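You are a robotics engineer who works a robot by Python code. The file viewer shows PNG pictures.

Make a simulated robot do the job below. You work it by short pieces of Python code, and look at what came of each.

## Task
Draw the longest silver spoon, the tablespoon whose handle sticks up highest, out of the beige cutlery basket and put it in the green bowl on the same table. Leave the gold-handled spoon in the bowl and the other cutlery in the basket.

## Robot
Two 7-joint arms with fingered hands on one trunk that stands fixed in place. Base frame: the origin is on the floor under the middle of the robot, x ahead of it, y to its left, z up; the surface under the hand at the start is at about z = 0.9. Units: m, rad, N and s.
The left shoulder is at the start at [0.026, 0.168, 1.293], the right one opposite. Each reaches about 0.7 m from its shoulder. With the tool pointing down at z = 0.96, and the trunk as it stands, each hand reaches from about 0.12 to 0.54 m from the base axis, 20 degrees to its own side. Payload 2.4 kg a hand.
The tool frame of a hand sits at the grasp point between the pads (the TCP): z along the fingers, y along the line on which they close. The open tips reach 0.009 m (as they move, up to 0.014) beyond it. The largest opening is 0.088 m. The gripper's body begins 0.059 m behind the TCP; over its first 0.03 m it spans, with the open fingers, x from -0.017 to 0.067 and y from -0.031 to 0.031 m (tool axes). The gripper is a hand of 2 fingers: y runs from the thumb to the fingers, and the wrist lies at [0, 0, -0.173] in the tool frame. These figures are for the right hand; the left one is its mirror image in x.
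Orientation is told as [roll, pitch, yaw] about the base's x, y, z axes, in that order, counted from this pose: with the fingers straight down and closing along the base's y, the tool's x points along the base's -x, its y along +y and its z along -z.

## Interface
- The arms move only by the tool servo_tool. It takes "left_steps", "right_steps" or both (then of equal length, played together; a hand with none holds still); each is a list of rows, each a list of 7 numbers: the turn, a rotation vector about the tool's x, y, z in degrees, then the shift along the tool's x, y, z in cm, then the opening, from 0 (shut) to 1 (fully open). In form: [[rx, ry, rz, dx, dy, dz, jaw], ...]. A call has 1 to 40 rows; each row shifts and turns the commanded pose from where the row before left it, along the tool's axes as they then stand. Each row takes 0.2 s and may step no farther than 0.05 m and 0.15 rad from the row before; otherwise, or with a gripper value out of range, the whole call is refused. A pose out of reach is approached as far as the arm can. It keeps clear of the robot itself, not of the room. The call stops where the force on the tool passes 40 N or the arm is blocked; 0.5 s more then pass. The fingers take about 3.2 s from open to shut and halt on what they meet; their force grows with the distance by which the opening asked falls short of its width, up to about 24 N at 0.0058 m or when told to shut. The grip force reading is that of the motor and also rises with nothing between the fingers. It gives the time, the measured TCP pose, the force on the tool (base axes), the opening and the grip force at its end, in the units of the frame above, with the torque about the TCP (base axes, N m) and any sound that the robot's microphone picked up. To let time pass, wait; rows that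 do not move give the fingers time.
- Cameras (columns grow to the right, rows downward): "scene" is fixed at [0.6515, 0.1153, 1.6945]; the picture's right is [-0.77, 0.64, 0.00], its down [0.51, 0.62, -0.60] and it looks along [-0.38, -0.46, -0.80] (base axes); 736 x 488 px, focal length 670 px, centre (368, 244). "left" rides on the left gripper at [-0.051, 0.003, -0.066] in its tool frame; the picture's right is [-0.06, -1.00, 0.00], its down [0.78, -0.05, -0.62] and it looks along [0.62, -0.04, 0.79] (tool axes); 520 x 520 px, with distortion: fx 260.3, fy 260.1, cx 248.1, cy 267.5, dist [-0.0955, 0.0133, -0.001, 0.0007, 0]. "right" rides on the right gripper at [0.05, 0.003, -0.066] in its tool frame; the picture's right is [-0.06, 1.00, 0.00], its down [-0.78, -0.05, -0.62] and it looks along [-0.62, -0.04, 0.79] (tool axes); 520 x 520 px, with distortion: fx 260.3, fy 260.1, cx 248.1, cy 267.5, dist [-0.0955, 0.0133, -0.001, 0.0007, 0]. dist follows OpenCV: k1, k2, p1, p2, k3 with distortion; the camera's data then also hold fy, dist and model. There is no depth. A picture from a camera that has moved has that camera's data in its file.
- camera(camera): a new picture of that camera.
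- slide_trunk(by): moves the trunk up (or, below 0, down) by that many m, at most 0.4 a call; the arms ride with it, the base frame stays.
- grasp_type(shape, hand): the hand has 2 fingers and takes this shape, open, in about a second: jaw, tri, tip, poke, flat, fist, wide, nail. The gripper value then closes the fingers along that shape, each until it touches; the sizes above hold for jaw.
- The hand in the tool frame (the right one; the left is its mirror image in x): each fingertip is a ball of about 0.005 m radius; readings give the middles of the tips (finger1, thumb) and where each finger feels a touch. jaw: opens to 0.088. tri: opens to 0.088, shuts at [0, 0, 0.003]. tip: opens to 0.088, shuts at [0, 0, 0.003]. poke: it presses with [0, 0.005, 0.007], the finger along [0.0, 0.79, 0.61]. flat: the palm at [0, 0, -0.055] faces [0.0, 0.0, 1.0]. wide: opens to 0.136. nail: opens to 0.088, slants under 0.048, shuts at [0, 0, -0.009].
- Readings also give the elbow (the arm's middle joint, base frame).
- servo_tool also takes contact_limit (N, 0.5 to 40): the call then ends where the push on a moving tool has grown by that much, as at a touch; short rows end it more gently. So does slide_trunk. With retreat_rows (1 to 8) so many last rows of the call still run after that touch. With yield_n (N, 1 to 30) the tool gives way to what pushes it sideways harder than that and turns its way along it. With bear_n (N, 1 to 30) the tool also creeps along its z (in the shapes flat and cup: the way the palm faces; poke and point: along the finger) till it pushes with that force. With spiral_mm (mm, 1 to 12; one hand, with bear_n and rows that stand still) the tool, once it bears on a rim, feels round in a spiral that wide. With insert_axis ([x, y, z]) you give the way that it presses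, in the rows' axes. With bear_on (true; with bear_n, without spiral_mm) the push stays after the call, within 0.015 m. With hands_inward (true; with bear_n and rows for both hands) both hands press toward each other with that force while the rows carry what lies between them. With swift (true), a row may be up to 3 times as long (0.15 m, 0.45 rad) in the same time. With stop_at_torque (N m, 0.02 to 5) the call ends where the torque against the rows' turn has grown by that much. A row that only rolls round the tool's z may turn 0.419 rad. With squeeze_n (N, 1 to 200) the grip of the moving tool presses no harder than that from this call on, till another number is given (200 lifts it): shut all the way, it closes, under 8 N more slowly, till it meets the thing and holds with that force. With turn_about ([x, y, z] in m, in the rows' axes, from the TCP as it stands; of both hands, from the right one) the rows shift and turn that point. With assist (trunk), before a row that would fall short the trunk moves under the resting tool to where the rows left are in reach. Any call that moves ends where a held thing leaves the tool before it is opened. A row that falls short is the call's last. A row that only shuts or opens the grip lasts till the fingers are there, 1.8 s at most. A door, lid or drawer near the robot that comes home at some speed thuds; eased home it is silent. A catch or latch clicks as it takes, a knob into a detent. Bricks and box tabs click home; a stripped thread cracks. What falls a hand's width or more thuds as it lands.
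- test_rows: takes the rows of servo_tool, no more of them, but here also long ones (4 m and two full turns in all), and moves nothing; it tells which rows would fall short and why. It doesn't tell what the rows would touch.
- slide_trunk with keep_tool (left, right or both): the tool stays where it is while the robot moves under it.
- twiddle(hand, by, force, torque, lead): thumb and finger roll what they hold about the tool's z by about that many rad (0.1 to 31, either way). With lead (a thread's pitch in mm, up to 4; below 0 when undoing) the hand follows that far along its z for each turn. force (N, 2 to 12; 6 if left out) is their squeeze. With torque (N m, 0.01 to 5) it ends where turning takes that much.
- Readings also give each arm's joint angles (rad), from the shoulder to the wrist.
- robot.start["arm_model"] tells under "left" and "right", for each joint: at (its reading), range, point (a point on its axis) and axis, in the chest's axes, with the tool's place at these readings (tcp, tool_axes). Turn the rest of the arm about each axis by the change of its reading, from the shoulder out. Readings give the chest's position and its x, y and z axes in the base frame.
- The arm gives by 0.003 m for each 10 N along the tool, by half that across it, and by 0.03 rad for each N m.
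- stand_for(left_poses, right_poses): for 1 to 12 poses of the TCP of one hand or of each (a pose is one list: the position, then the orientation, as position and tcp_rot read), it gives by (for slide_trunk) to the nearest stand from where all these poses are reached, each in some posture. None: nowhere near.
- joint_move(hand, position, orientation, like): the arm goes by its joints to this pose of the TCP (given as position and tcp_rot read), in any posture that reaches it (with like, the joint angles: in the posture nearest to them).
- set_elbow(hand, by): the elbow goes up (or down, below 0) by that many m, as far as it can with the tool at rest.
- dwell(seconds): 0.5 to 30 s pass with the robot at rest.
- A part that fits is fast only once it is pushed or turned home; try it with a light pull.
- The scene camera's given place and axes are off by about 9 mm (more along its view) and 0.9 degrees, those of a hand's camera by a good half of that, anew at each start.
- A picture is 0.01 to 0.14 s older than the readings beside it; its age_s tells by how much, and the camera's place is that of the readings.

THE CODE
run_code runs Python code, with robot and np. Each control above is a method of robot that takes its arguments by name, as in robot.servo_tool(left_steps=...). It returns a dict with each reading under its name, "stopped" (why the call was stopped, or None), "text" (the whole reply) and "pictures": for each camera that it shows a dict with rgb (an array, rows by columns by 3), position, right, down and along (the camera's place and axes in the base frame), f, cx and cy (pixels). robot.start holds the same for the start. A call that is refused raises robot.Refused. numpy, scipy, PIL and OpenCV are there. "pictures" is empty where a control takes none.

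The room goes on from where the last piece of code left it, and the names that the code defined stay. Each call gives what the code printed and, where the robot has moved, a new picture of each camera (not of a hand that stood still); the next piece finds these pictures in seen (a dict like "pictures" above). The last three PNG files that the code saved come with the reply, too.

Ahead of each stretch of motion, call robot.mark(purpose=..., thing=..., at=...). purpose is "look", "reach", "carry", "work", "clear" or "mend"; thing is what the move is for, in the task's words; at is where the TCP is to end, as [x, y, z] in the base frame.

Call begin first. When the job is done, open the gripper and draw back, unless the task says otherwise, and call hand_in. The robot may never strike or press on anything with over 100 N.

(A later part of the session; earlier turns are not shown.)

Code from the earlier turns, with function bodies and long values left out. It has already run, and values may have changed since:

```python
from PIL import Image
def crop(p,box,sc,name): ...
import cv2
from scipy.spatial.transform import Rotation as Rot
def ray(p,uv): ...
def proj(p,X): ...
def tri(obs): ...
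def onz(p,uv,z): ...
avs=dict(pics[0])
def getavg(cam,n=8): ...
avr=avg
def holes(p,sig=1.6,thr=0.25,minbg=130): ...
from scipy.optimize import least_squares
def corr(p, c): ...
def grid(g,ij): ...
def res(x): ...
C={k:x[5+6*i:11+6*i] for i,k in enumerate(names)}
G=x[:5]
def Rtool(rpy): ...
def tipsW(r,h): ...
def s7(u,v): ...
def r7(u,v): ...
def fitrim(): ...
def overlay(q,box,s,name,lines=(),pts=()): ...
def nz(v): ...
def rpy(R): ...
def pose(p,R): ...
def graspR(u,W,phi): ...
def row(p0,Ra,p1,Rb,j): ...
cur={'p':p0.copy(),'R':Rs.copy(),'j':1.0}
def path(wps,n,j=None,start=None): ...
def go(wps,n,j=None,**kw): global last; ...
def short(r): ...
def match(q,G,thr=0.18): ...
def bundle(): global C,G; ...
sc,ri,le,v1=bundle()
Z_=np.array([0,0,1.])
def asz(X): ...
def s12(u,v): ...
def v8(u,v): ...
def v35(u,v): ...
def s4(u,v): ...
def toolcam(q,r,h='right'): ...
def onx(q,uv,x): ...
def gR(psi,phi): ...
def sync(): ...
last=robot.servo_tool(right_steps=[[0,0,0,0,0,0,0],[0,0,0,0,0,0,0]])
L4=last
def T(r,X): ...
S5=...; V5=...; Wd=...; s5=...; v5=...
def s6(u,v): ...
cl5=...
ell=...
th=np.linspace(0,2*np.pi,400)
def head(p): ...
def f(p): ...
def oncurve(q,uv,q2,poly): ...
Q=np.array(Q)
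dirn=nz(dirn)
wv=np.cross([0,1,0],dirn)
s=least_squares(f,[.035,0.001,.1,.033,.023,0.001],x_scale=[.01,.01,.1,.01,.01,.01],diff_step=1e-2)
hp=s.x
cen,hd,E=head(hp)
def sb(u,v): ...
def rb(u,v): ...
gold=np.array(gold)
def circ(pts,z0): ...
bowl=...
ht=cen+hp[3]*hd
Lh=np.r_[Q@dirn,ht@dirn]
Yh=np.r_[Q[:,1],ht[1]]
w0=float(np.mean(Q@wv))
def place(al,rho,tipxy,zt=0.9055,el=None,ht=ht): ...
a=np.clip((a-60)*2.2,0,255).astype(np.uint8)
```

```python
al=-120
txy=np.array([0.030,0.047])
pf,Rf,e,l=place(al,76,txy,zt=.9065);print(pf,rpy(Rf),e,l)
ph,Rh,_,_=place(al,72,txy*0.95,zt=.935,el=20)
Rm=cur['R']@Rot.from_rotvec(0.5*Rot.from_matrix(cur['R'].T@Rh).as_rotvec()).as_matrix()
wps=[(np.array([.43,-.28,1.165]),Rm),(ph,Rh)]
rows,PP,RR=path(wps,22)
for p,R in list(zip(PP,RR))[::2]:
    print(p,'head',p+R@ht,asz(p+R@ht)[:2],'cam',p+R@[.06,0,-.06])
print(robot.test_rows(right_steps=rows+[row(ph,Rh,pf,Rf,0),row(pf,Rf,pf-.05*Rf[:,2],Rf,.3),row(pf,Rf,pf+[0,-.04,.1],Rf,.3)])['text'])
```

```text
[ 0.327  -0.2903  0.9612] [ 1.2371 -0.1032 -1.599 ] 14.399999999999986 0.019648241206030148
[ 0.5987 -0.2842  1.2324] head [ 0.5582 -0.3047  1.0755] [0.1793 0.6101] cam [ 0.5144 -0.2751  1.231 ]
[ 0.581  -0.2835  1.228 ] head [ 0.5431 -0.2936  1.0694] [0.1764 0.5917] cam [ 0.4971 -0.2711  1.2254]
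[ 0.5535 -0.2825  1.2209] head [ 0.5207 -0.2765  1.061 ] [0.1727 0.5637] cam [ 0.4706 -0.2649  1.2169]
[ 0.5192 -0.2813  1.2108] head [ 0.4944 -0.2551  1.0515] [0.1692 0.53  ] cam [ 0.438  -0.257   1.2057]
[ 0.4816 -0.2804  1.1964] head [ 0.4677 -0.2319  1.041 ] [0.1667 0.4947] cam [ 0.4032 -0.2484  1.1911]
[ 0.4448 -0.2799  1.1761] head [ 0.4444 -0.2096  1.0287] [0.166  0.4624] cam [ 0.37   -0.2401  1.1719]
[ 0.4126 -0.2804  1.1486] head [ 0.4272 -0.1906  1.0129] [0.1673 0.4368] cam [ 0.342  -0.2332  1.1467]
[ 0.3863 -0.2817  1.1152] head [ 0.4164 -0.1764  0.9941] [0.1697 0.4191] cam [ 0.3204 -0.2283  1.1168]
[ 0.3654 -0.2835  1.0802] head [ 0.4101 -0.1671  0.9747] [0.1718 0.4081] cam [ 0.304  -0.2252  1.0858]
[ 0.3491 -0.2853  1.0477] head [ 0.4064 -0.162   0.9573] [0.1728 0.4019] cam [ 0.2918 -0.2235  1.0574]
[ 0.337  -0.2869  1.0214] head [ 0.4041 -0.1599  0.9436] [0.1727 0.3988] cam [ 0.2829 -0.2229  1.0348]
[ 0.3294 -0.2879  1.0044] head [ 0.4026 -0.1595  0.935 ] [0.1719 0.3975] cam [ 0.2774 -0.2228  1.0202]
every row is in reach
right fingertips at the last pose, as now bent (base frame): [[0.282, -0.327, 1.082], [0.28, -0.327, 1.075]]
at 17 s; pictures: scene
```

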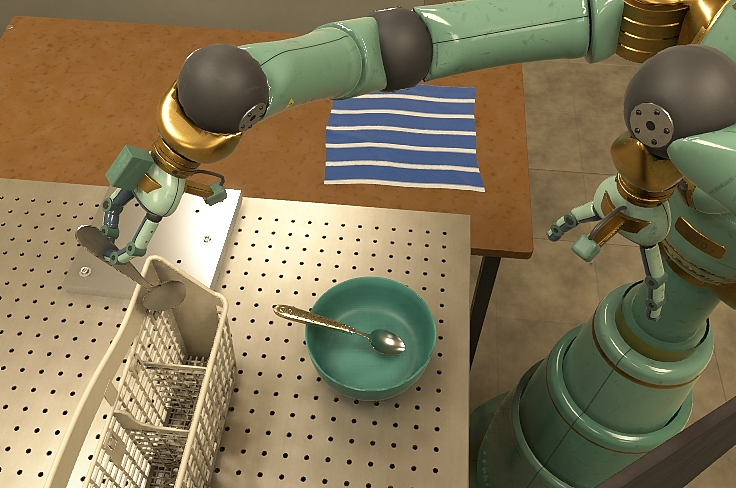

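```python
wps=[(np.array([.43,-.277,1.18]),Rm),(ph,Rh)]
rows,PP,RR=path(wps,22)
print([asz(p+R@ht).round(3) for p,R in list(zip(PP,RR))[2:8]])
t=robot.test_rows(right_steps=rows)['text'];print(t)
if 'every row' in t:
    robot.mark(purpose='carry',thing='longest silver spoon',at=[float(a) for a in pf])
    go(wps,22)
    V6=getavg('right');S6=getavg('scene');E6=getavg('left');L6=last
    v6=corr(V6,C['right']);s6_=corr(S6,C['scene']);e6=corr(E6,C['left'])
    pts=[(X,'red') for X in Wd(last,np.r_[Q,E[::40]])]
    overlay(s6_,(260,180,480,410),5,'a.png',pts=pts)
    overlay(e6,(320,0,520,220),5,'b.png',pts=pts)
```

```text
[array([0.177, 0.591, 1.071]), array([0.175, 0.577, 1.068]), array([0.173, 0.561, 1.065]), array([0.172, 0.544, 1.062]), array([0.17 , 0.526, 1.059]), array([0.169, 0.507, 1.055])]
every row is in reach
right fingertips at the last pose, as now bent (base frame): [[0.332, -0.287, 1.008], [0.329, -0.288, 1.002]]
t: 22.5
right_position: [0.3295, -0.2876, 1.0063]
right_tcp_rot: [1.132, -0.16, -1.604]
right_contact_force: [0.7, 0.2, -0.9]
right_wrist_torque: [0.01, 0.02, -0.01]
right_grip_width: 0.0007
right_finger_force: 23.6
right_shape: jaw
right_fingertips: [[-0.0001, 0.0046, 0.0019], [0.0003, -0.0022, 0.002]]
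right_touch: [[-0.0004, 0.0031, 0.0019], [0.0005, -0.0001, 0.0021]]
right_joint angles: [-0.344, -0.093, 0.496, 2.239, -2.59, 0.81, 2.487]
right_elbow: [-0.0482, -0.1541, 1.0323]
right joints allow a turn about the tool's z of: [0.175, -6.109]
trunk travel left (down, up): [-0.522, 0.328]
chest position: [0.0084, -0.0001, 1.2925]
chest axes: [[0.9996, 0.0, -0.0268], [0.0, 1.0, 0.0003], [0.0268, -0.0003, 0.9996]]
at 23 s; pictures: scene, right, a.png, b.png
```

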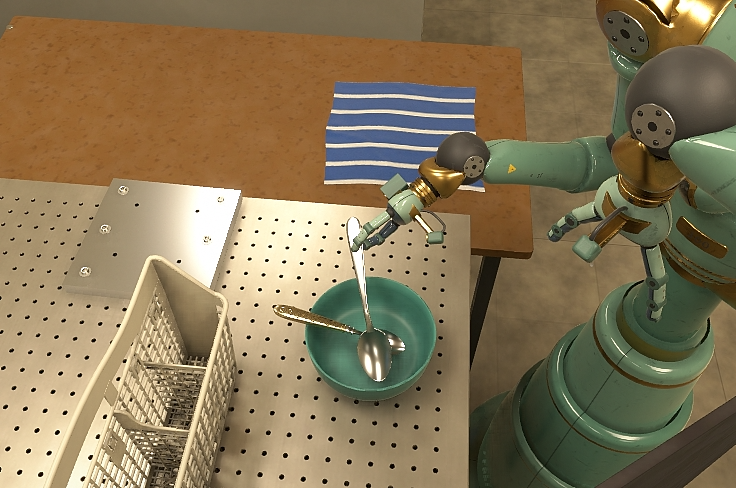

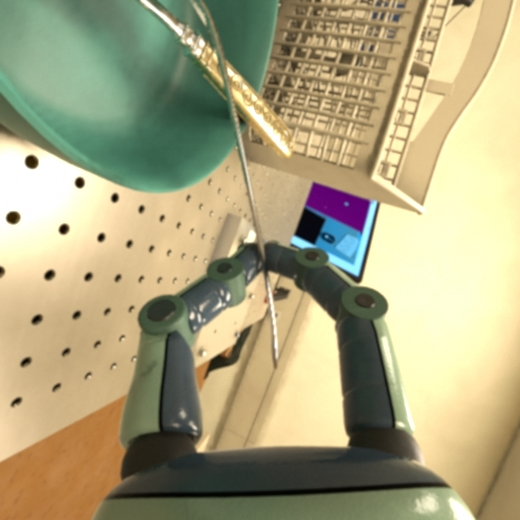

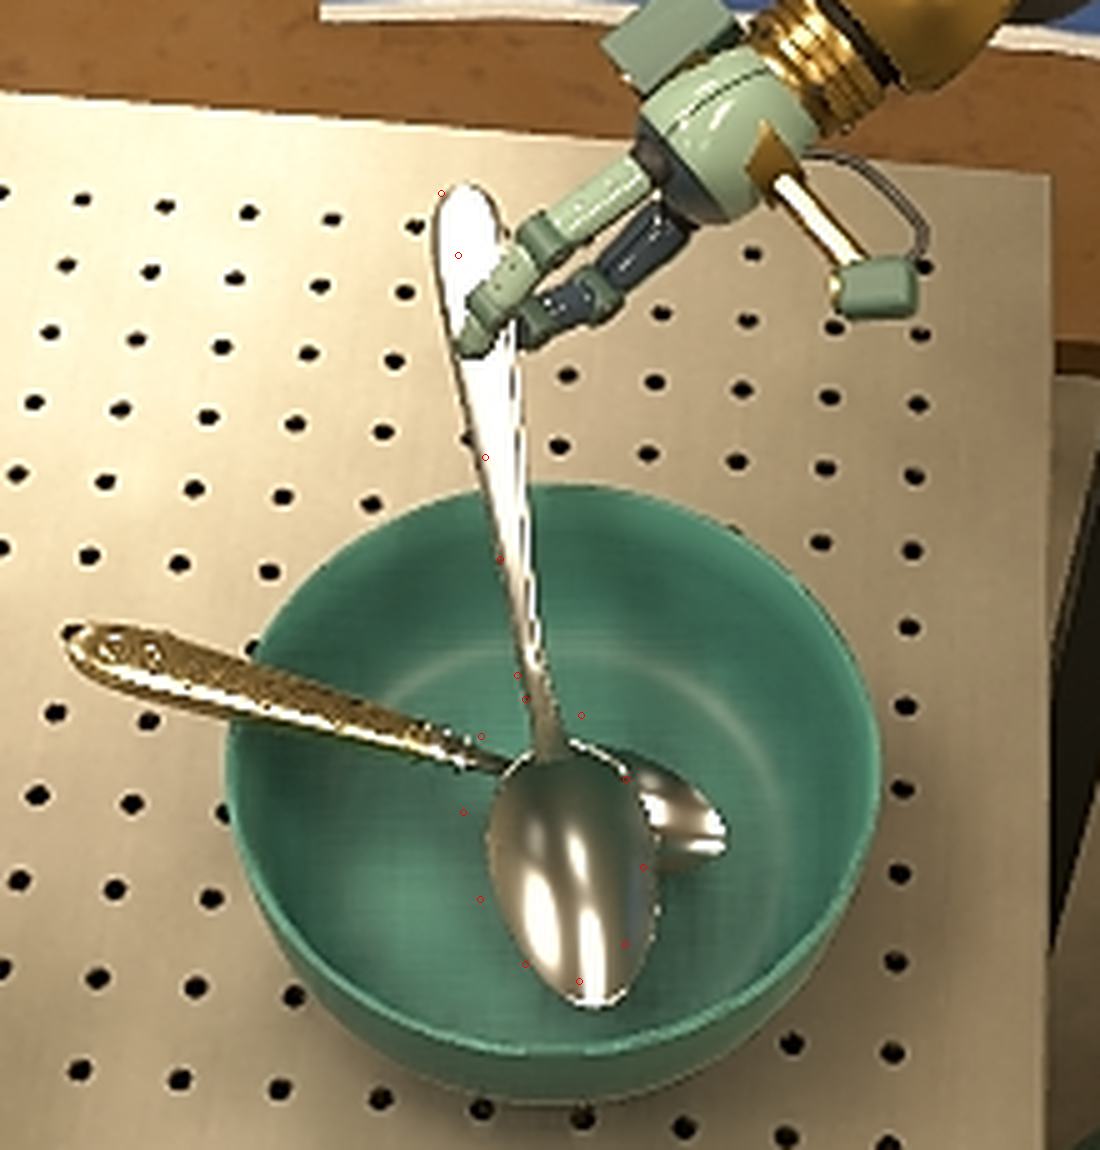

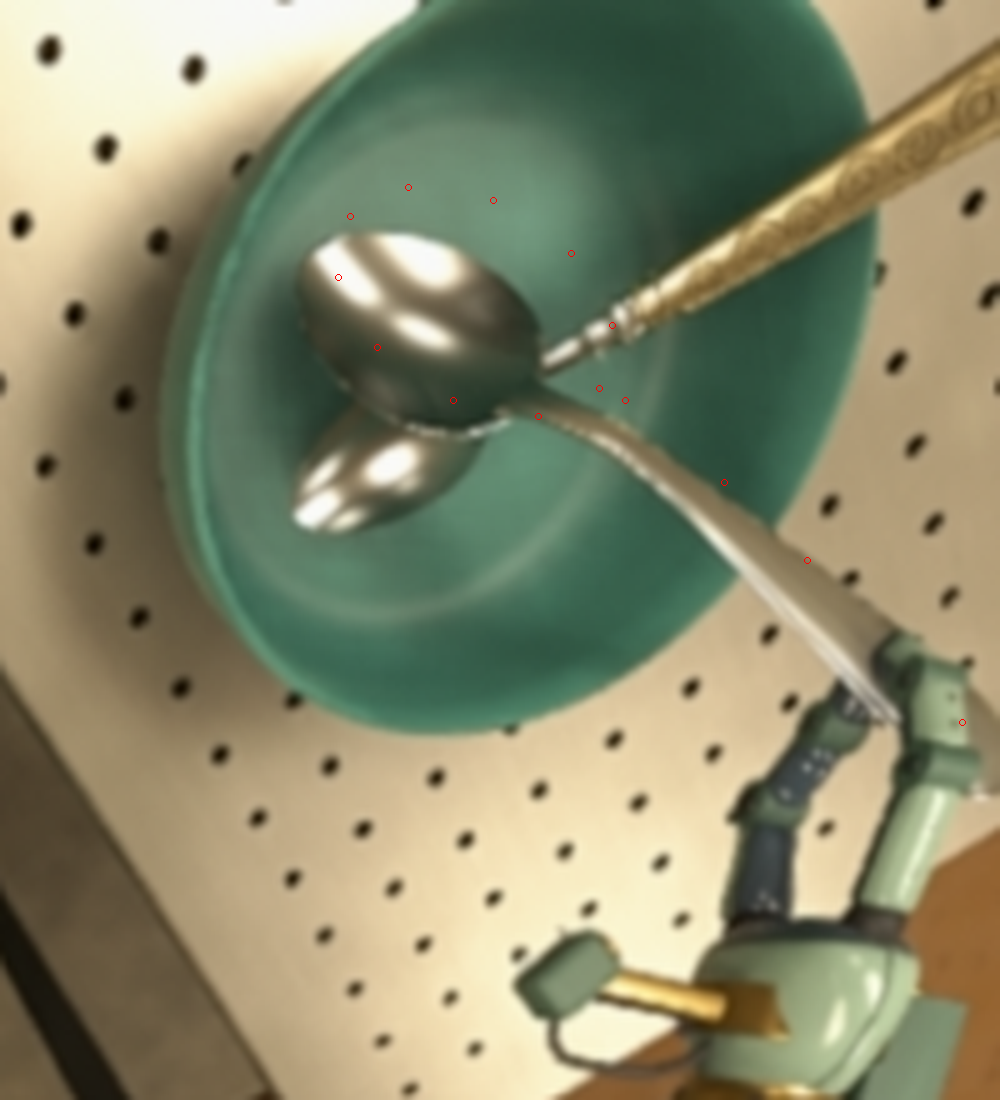

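```python
def sa(u,v): return (260+u/5-.5,180+v/5-.5)
def lb(u,v): return (320+u/5-.5,v/5-.5)
sq=dict(sc);lq=dict(le)
X,e=tri([(sq,sa(598,1008)),(lq,lb(300,262))]);htw=X;print('tip',X,e,X[:2]-bowl[:2],T(last,X))
X,e=tri([(sq,sa(548,750)),(lq,lb(525,392))]);hbw=X;print('base',X,e,X[:2]-bowl[:2],T(last,X))
print('gold tip',tri([(sq,sa(727,843)),(lq,lb(294,520))]))
print('gold ferrule',tri([(sq,sa(457,750)),(lq,lb(618,322))]))
print(circ([(sc,sb(*a)) for a in [(320,480),(460,200),(780,85),(1100,210),(1228,480),(1140,720),(780,878),(470,785)]]+[(lq,lb(*a)) for a in [(872,200),(770,530),(450,727),(255,620),(197,400),(260,185),(430,12)]],.95))
cl6=[(196,-8),(203,5),(213,27),(222,62),(231,103),(243,157),(254,207),(263,252),(271,300),(275,340),(277,367),(278,378)]
HW=[]
for uv in [(462,186),(470,250),(492,400),(506,500),(521,600),(532,670),(541,720)]:
    X,e=oncurve(sq,sa(*uv),v6,cl6);HW.append(X);print(X,T(last,X),round(e,2),np.linalg.norm(X[:2]-bowl[:2]))
HW=np.array(HW)
ring=np.c_[bowl[0]+bowl[3]*np.cos(th),bowl[1]+bowl[3]*np.sin(th),bowl[2]+0*th]
vis=[X for X in ring[::5] if nz(X-v6['position'])@v6['along']>0.55]
overlay(v6,(0,0,360,300),4,'a.png',pts=[(X,'red') for X in vis]+[(X,'blue') for X in gold[1:]]+[(hbw,'yellow')])
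```

```text
tip [ 0.3948 -0.1611  0.9099] [0.0002, 0.0002] [0.0206 0.0431] [ 0.1423 -0.0417  0.087 ]
base [ 0.3729 -0.2079  0.9511] [0.0001, 0.0001] [-0.0012 -0.0038] [ 0.0888 -0.0203  0.0545]
gold tip (array([ 0.3366, -0.1791,  0.9047]), [0.0014, 0.0014])
gold ferrule (array([ 0.3901, -0.2234,  0.9513]), [0.0013, 0.0013])
[ 0.3755 -0.2038  0.9583  0.0796] [-0.     -0.0009  0.0004  0.0004  0.0011  0.0013  0.0005  0.0016 -0.0004
  0.0006  0.0001 -0.0024 -0.0007  0.0003 -0.0019]
[ 0.3755 -0.2038  0.9583  0.0796]
[ 0.3131 -0.3166  1.0246] [-0.032   0.0056 -0.0196] 0.17 0.12792108700389915
[ 0.3212 -0.3032  1.0179] [-0.0175  0.0048 -0.0108] 0.26 0.11230619015605116
[ 0.3384 -0.2729  1.0004] [0.0157 0.0005 0.0091] 0.14 0.0775325495716798
[ 0.3494 -0.2537  0.9879] [ 0.037  -0.0035  0.0223] 0.16 0.055400872001315195
[ 0.3601 -0.2345  0.9755] [ 0.0583 -0.0075  0.0353] 0.06 0.03342648500893555
[ 0.3669 -0.2217  0.9654] [ 0.0728 -0.0119  0.0445] 0.2 0.018990187480627953
[ 0.3709 -0.2131  0.9567] [ 0.0827 -0.0169  0.0509] 15.98 0.009547654207766154
at 23 s; pictures: a.png
```

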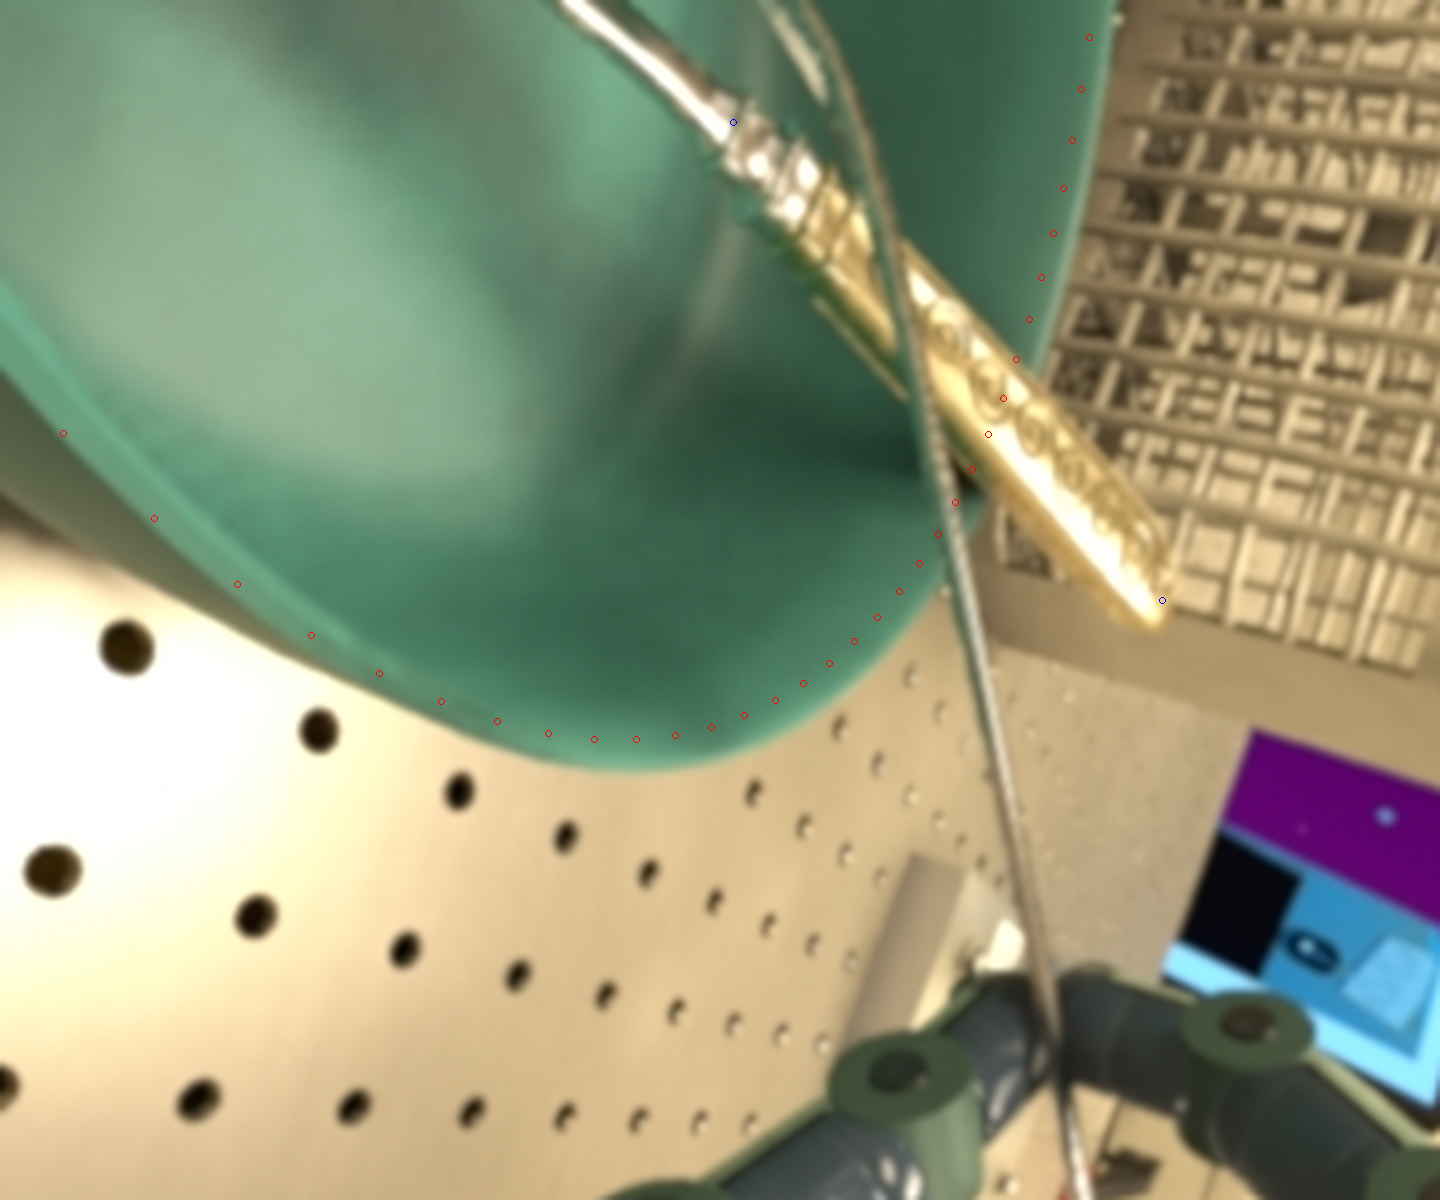

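```python
def refit(q):
    ij,h=match(q,G)
    s=least_squares(lambda c:np.r_[((proj(corr(q,c),grid(G,ij))-h)/.3).ravel(),c/.003],np.zeros(6),x_scale=.01,loss='soft_l1');print(s.x);return corr(q,s.x)
lq=refit(e6);sq=refit(s6_)
os_=[sa(*a) for a in [(510,770),(490,815),(489,865),(503,920),(535,972),(570,1002),(598,1008),(625,995),(650,945),(660,880),(650,820),(628,772),(595,748)]]
ol=[lb(*a) for a in [(541,335),(515,290),(470,255),(415,235),(360,231),(320,240),(299,265),(297,305),(315,355),(350,400),(400,428),(450,436),(495,425)]]
def egg(p):
    R=Rot.from_rotvec(p[3:6]).as_matrix()@Re
    return p[:3]+np.c_[p[6]*np.cos(th),p[7]*np.sin(th)*(1-p[8]*np.cos(th)),0*th]@R.T
d0=nz(htw-hbw);w_=nz(np.cross(Z_,d0));Re=np.stack([d0,w_,np.cross(d0,w_)],1)
def ff(p):
    X=egg(p);r=[]
    for q,o in [(sq,os_),(lq,ol)]:
        U=proj(q,X).astype(np.float32);r+=[cv2.pointPolygonTest(U,(float(a),float(b)),True) for a,b in o]
    return np.array(r)
def jac(p): return np.stack([(ff(p+d)-ff(p-d))/(2*d.sum()) for d in np.diag([2e-4]*3+[5e-3]*3+[2e-4]*2+[1e-2])],1)
s=least_squares(ff,np.r_[(htw+hbw)/2,0,0,0,.033,.022,.12],jac=jac,x_scale=[.01]*3+[.2]*3+[.01,.01,.2]);print(s.x,np.std(s.fun))
EG=egg(s.x);print('tip',EG[0],'base',EG[200],'sides',EG[100],EG[300])
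print('gold tip',tri([(sq,sa(727,843)),(lq,lb(294,520))]),'ferrule',tri([(sq,sa(457,750)),(lq,lb(618,322))]),tri([(sq,sa(457,750)),(v6,(765/4,165/4))]))
```

```text
39 39 [-0.2789  0.3529]
[-0.0024 -0.0002  0.0004 -0.0005 -0.0005 -0.0005]
165 170 [ 0.0078 -0.1418]
[ 0.0006 -0.0003 -0.0003  0.0003  0.0003  0.0001]
[ 0.3828 -0.1843  0.9308  0.184   0.162  -0.2249  0.0331  0.0215  0.1447] 0.25849496337562244
tip [ 0.396  -0.1599  0.9126] base [ 0.3698 -0.2087  0.9489] sides [ 0.3662 -0.1717  0.9358] [ 0.3995 -0.1967  0.9256]
gold tip (array([ 0.3359, -0.1794,  0.9026]), [0.001, 0.001]) ferrule (array([ 0.3898, -0.2237,  0.9496]), [0.0008, 0.0008]) (array([ 0.3882, -0.229 ,  0.9432]), [0.003, 0.003])
at 23 s; pictures: none, as the robot has not moved
```

```python
sync()
tip0=EG[0];tip1=np.array([.3995,-.1572,.9052])
hdir=nz((HW[1]-tip0)*[1,1,0]);axl=np.cross(Z_,hdir);ch=nz(HW[2]-tip0)
dense=np.concatenate([np.linspace(HW[i],HW[i+1],40) for i in range(len(HW)-1)])
for ang in np.arange(5,25,0.1):
    D=(Rot.from_rotvec(Z_*np.radians(-2))*Rot.from_rotvec(axl*np.radians(ang))*Rot.from_rotvec(ch*np.radians(7))).as_matrix()
    X=(dense-tip0)@D.T+tip1;i=np.abs(np.linalg.norm(X[:,:2]-bowl[:2],axis=1)-.080).argmin()
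    if X[i,2]<0.9595: break
mv=lambda X:(np.array(X)-tip0)@D.T+tip1
pf=mv(cur['p']);Rf=D@cur['R']
print(ang,pf,rpy(Rf),'r',np.linalg.norm(pf[:2]-bowl[:2]),'base',mv(EG[200]),'sides',mv(EG[100]),mv(EG[300]),'cam',pf+Rf@[.06,-.012,-.06],'thumb',pf+Rf@[0,-.042,-.03],'wrist',pf-.173*Rf[:,2])
t=robot.test_rows(right_steps=path([(pf,Rf)],10)[0])['text'];print(t)
if 'every row' in t:
    robot.mark(purpose='carry',thing='longest silver spoon',at=[float(a) for a in pf])
    go([(pf,Rf)],10,contact_limit=2)
    V7=getavg('right');S7=getavg('scene');E7=getavg('left');L7=last
    crop(S7,(260,200,480,410),5,'a.png');crop(E7,(320,0,520,220),5,'b.png');crop(V7,(60,0,380,320),4,'c.png')
```

```text
12.999999999999972 [ 0.3205 -0.2979  0.964 ] [ 1.3315 -0.0052 -1.5973] r 0.10803409994980798 base [ 0.3684 -0.211   0.928 ] sides [ 0.3661 -0.1725  0.9199] [ 0.4017 -0.1954  0.9132] cam [ 0.261  -0.2363  0.9662] thumb [ 0.2814 -0.2971  0.9303] wrist [ 0.1525 -0.2932  1.005 ]
every row is in reach
right fingertips at the last pose, as now bent (base frame): [[0.323, -0.298, 0.967], [0.321, -0.298, 0.96]]
t: 25.1
right_position: [0.3196, -0.2985, 0.9634]
right_tcp_rot: [1.331, -0.004, -1.601]
right_contact_force: [0.6, 0.3, 0.8]
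right_wrist_torque: [0.0, -0.02, -0.01]
right_grip_width: 0.0011
right_finger_force: 23.6
right_shape: jaw
right_fingertips: [[0.0005, 0.0035, 0.002], [-0.0003, -0.0022, 0.0015]]
right_touch: [[0.0004, 0.0025, 0.0016], [0.0, 0.0005, 0.0021]]
right_joint angles: [-0.511, 0.173, 0.347, 1.953, -1.883, 0.265, 2.161]
right_elbow: [-0.0852, -0.2238, 1.0508]
right joints allow a turn about the tool's z of: [1.047, -6.283]
trunk travel left (down, up): [-0.522, 0.328]
chest position: [0.0081, -0.0003, 1.2923]
chest axes: [[0.9996, 0.0, -0.0266], [0.0, 1.0, 0.0005], [0.0266, -0.0005, 0.9996]]
at 25 s; pictures: scene, right, a.png, b.png, c.png
```

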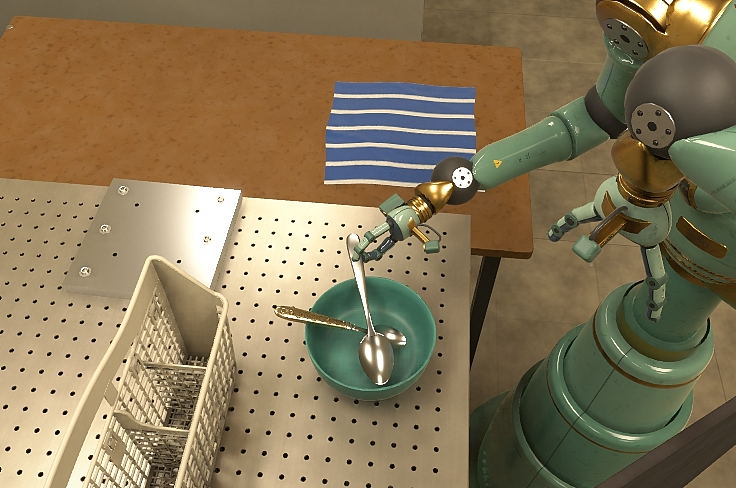

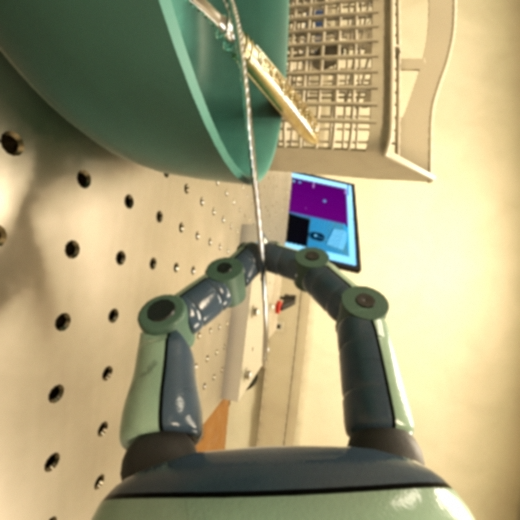

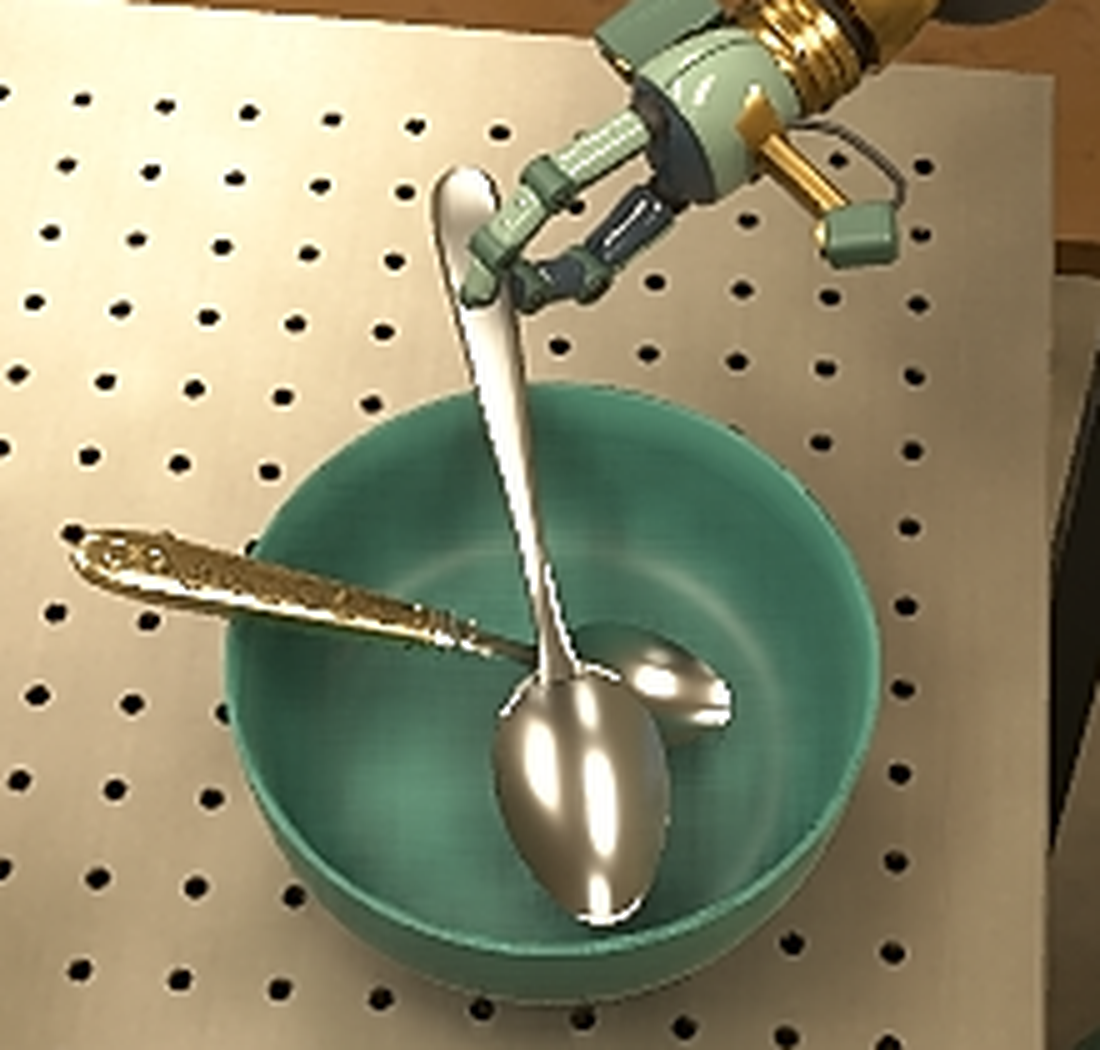

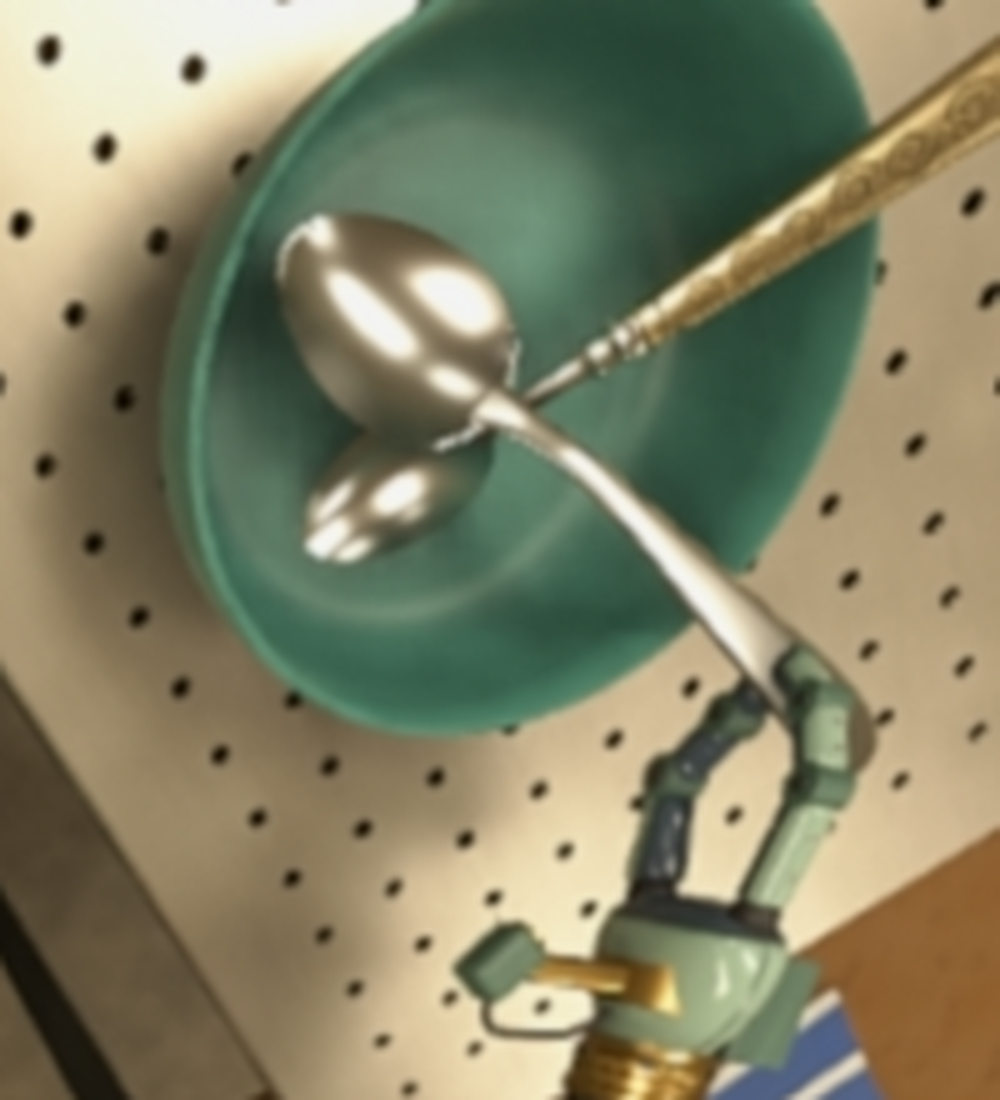

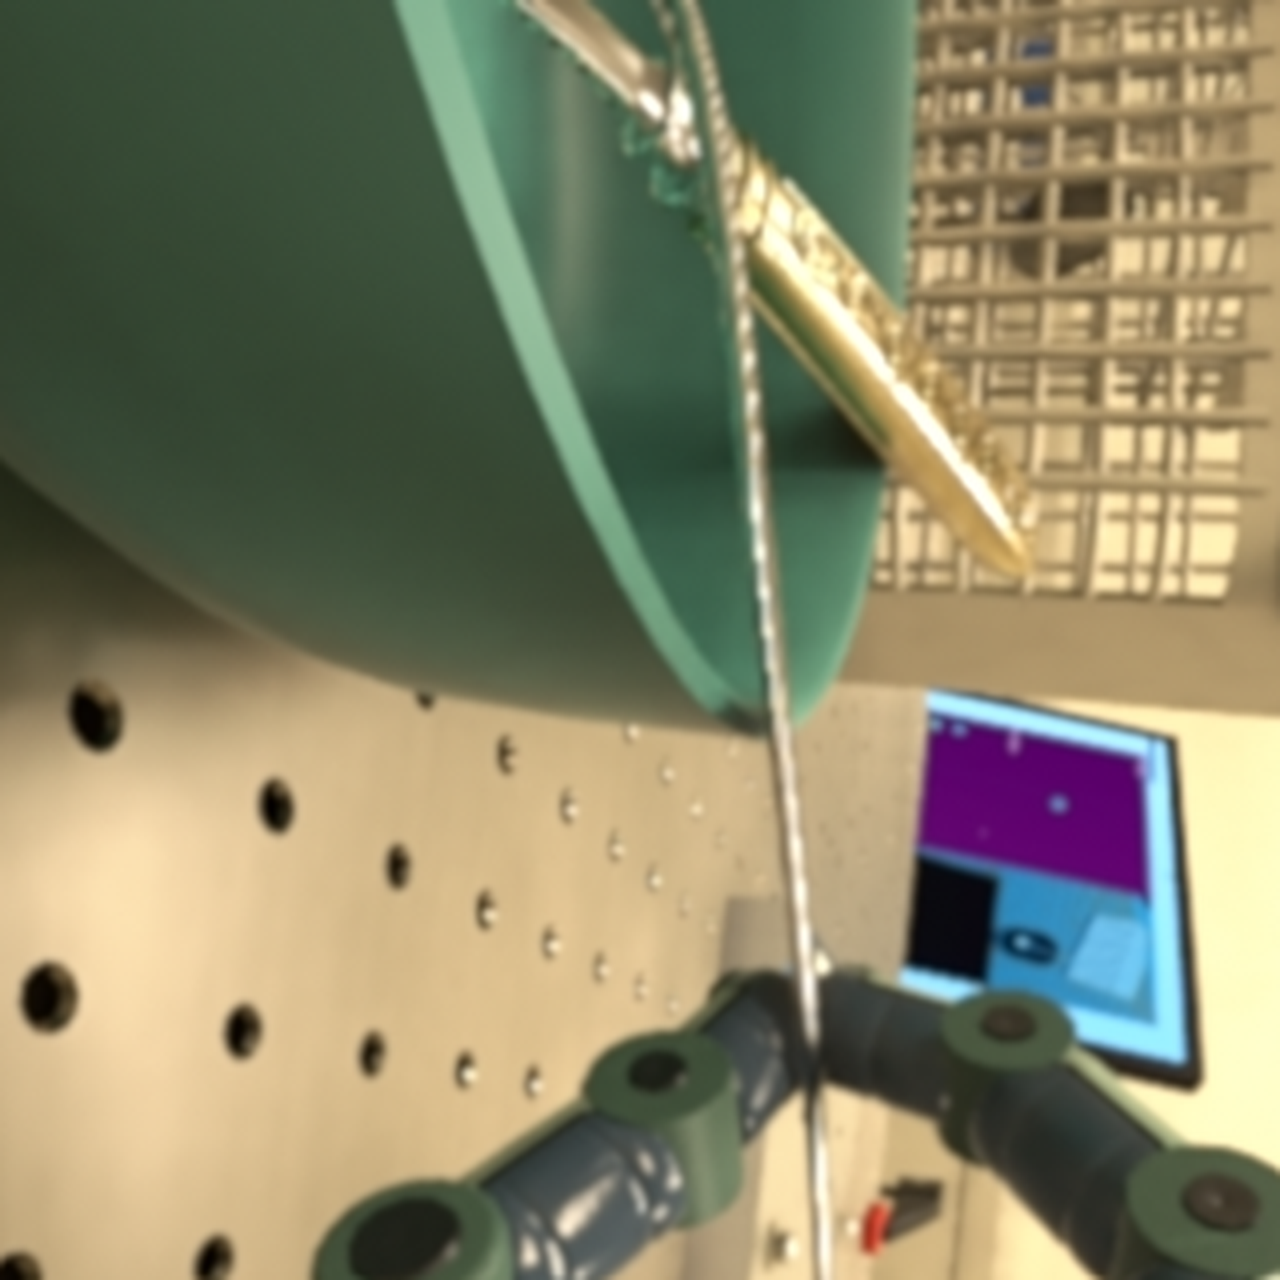

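```python
sync()
pr=cur['p']-0.03*cur['R'][:,2]
robot.mark(purpose='clear',thing='longest silver spoon',at=[float(a) for a in cur['p']])
last=robot.servo_tool(right_steps=[[0,0,0,0,0,0,j] for j in (0.15,0.2,0.25,0.3)]);cur['j']=0.3;print(short(last))
V8=getavg('right');S8=getavg('scene');E8=getavg('left');L8=last
crop(S8,(260,200,480,410),5,'a.png');crop(E8,(320,0,520,220),5,'b.png');crop(V8,(60,0,400,400),3,'c.png')
```

```text
t: 27.3
right_position: [0.3197, -0.2986, 0.9635]
right_tcp_rot: [1.329, -0.004, -1.597]
right_contact_force: [-0.1, 0.4, -0.2]
right_mean force: [-0.03, 0.09, 0.28]
right_wrist_torque: [-0.01, -0.02, 0.03]
right_grip_width: 0.0251
right_finger_force: 0.2
right_shape: jaw
right_fingertips: [[-0.0004, 0.0182, 0.0041], [-0.0005, -0.0184, 0.0033]]
right_joint angles: [-0.511, 0.173, 0.347, 1.953, -1.883, 0.267, 2.162]
right_elbow: [-0.0852, -0.2238, 1.0508]
right joints allow a turn about the tool's z of: [1.047, -6.283]
trunk travel left (down, up): [-0.522, 0.328]
chest position: [0.0081, -0.0004, 1.2923]
chest axes: [[0.9996, 0.0, -0.0267], [0.0, 1.0, 0.0006], [0.0267, -0.0006, 0.9996]]
at 27 s; pictures: scene, right, a.png, b.png, c.png
```

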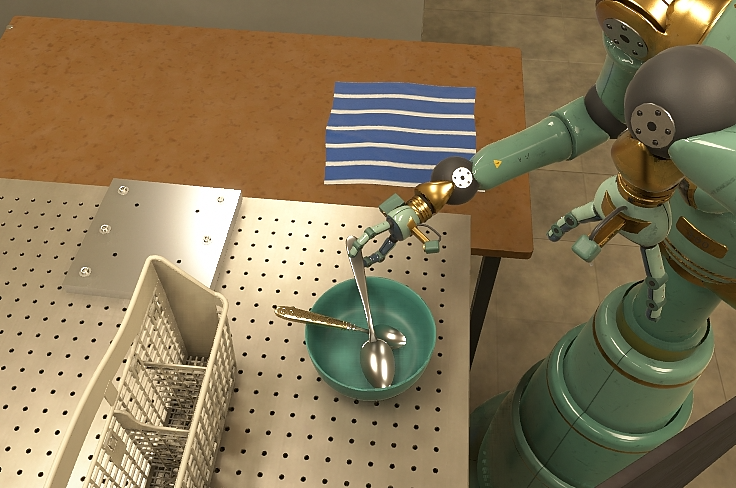

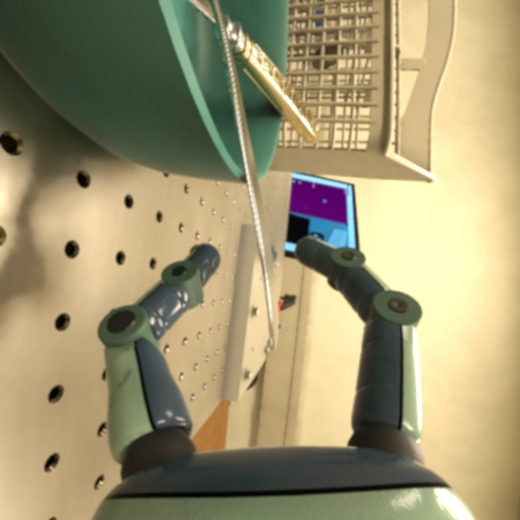

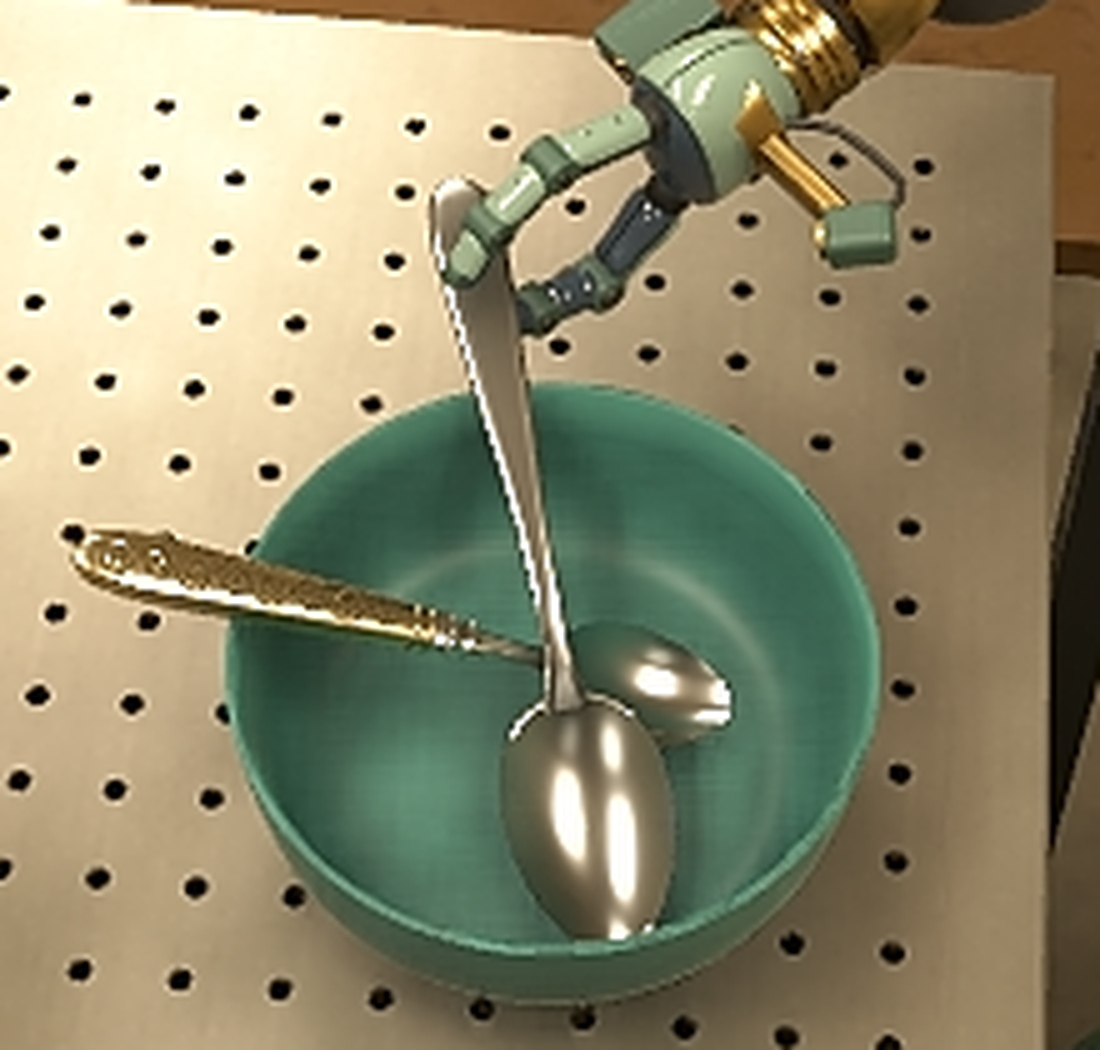

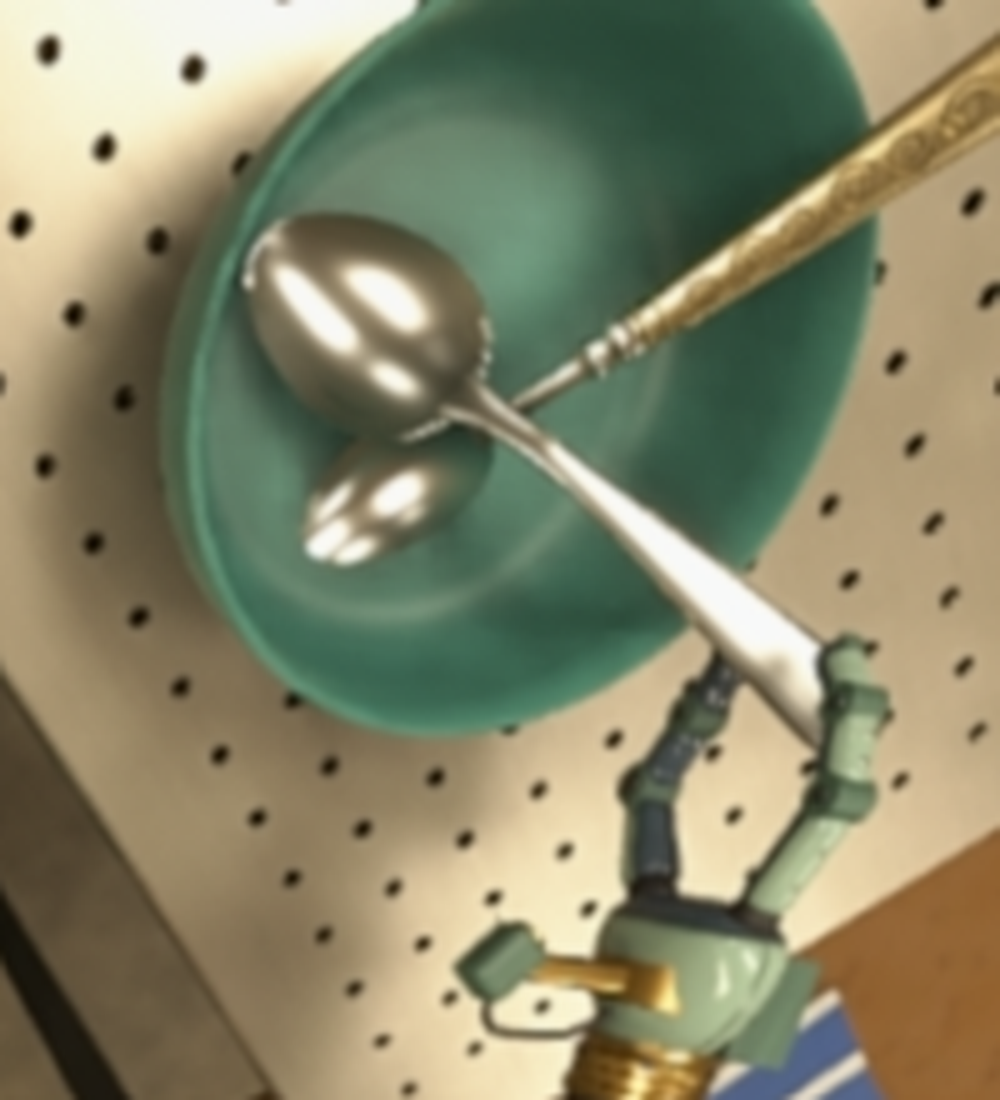

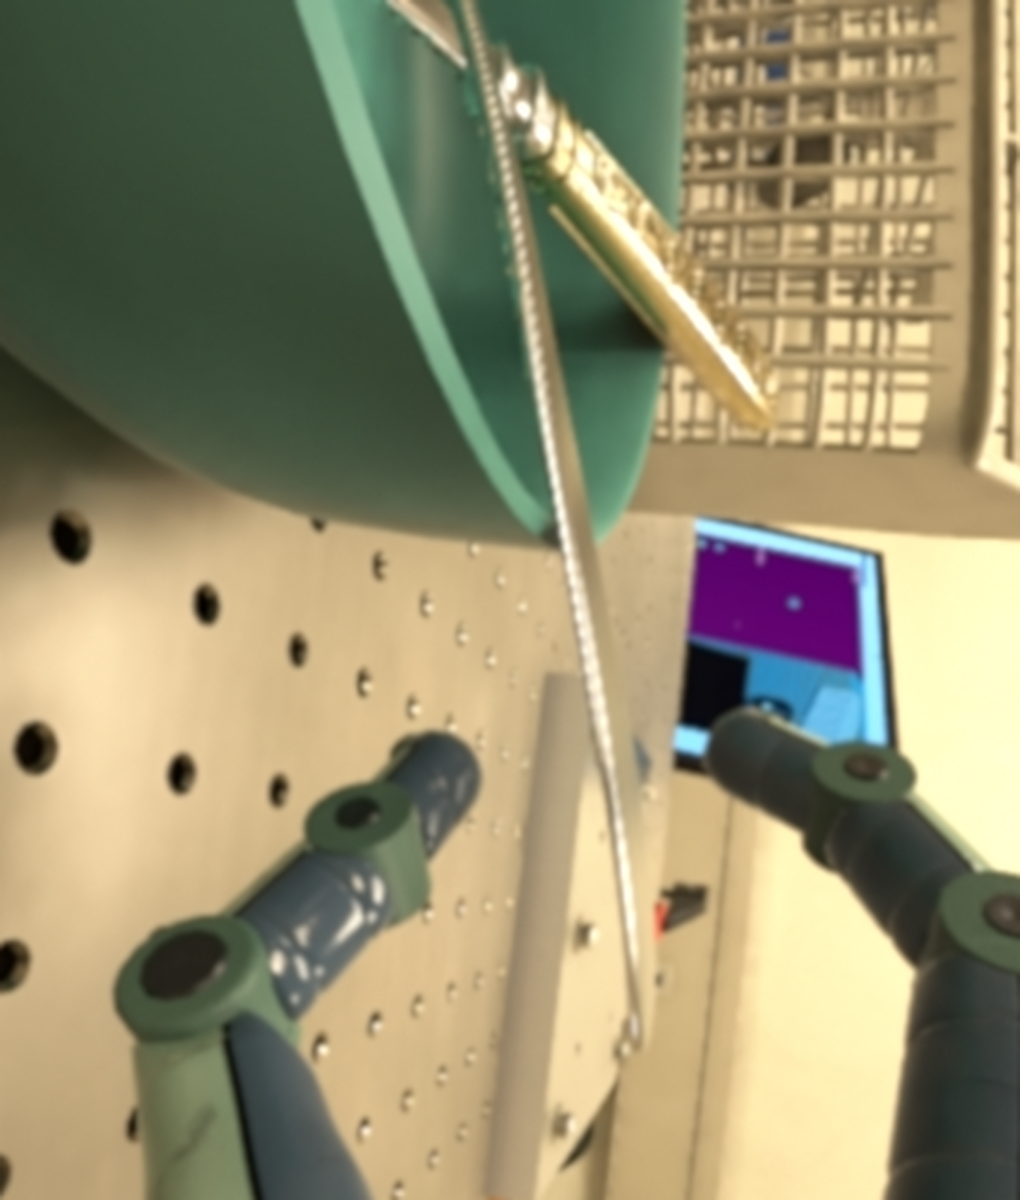

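```python
sync()
Ra=cur['R'];Rb=Rtool([1.2,-0.1,-1.45])
wps=[(np.array([.285,-.299,.968]),Ra),(np.array([.265,-.31,1.0]),Ra),(np.array([.275,-.335,1.09]),Rb)]
rows,PP,RR=path(wps,13,1.0)
print(PP)
t=robot.test_rows(right_steps=rows)['text'];print(t)
if 'every row' in t:
    robot.mark(purpose='clear',thing='longest silver spoon',at=[.275,-.335,1.09])
    go(wps,13,1.0)
    S9=getavg('scene');E9=getavg('left')
    crop(S9,(260,200,480,410),5,'a.png');crop(E9,(320,0,520,220),4,'b.png')
    d=np.abs(S9['rgb'].astype(int)-avs['rgb']).sum(2)
    crop({'rgb':np.clip(d*2,0,255).astype(np.uint8)},(0,60,520,488),2,'c.png')
```

```text
[[ 0.3197 -0.2986  0.9635]
 [ 0.3119 -0.2982  0.9633]
 [ 0.3005 -0.2979  0.9636]
 [ 0.2875 -0.2986  0.9667]
 [ 0.2759 -0.3018  0.9764]
 [ 0.2676 -0.3073  0.9922]
 [ 0.2626 -0.3133  1.01  ]
 [ 0.2606 -0.3185  1.0267]
 [ 0.2613 -0.3229  1.042 ]
 [ 0.2636 -0.3266  1.0556]
 [ 0.2669 -0.3296  1.0675]
 [ 0.2703 -0.332   1.0774]
 [ 0.2731 -0.3338  1.085 ]
 [ 0.275  -0.335   1.09  ]]
every row is in reach
right fingertips at the last pose, as now bent (base frame): [[0.285, -0.331, 1.104], [0.271, -0.336, 1.07]]
t: 30.3
right_position: [0.2735, -0.3349, 1.0893]
right_tcp_rot: [1.205, -0.101, -1.455]
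right_contact_force: [0.2, -0.5, 0.3]
right_wrist_torque: [0.01, 0.0, 0.01]
right_grip_width: 0.0879
right_finger_force: 0.0
right_shape: jaw
right_fingertips: [[0.0, 0.0485, 0.0035], [0.0006, -0.0497, 0.0027]]
right_joint angles: [-0.721, 0.367, 0.757, 2.386, -1.997, 0.703, 2.634]
right_elbow: [-0.1269, -0.2831, 1.1014]
right joints allow a turn about the tool's z of: [1.047, -6.283]
trunk travel left (down, up): [-0.522, 0.328]
chest position: [0.0091, -0.0018, 1.2933]
chest axes: [[0.9997, 0.0, -0.0265], [0.0, 1.0, 0.0009], [0.0265, -0.0009, 0.9996]]
at 30 s; pictures: scene, right, a.png, b.png, c.png
```

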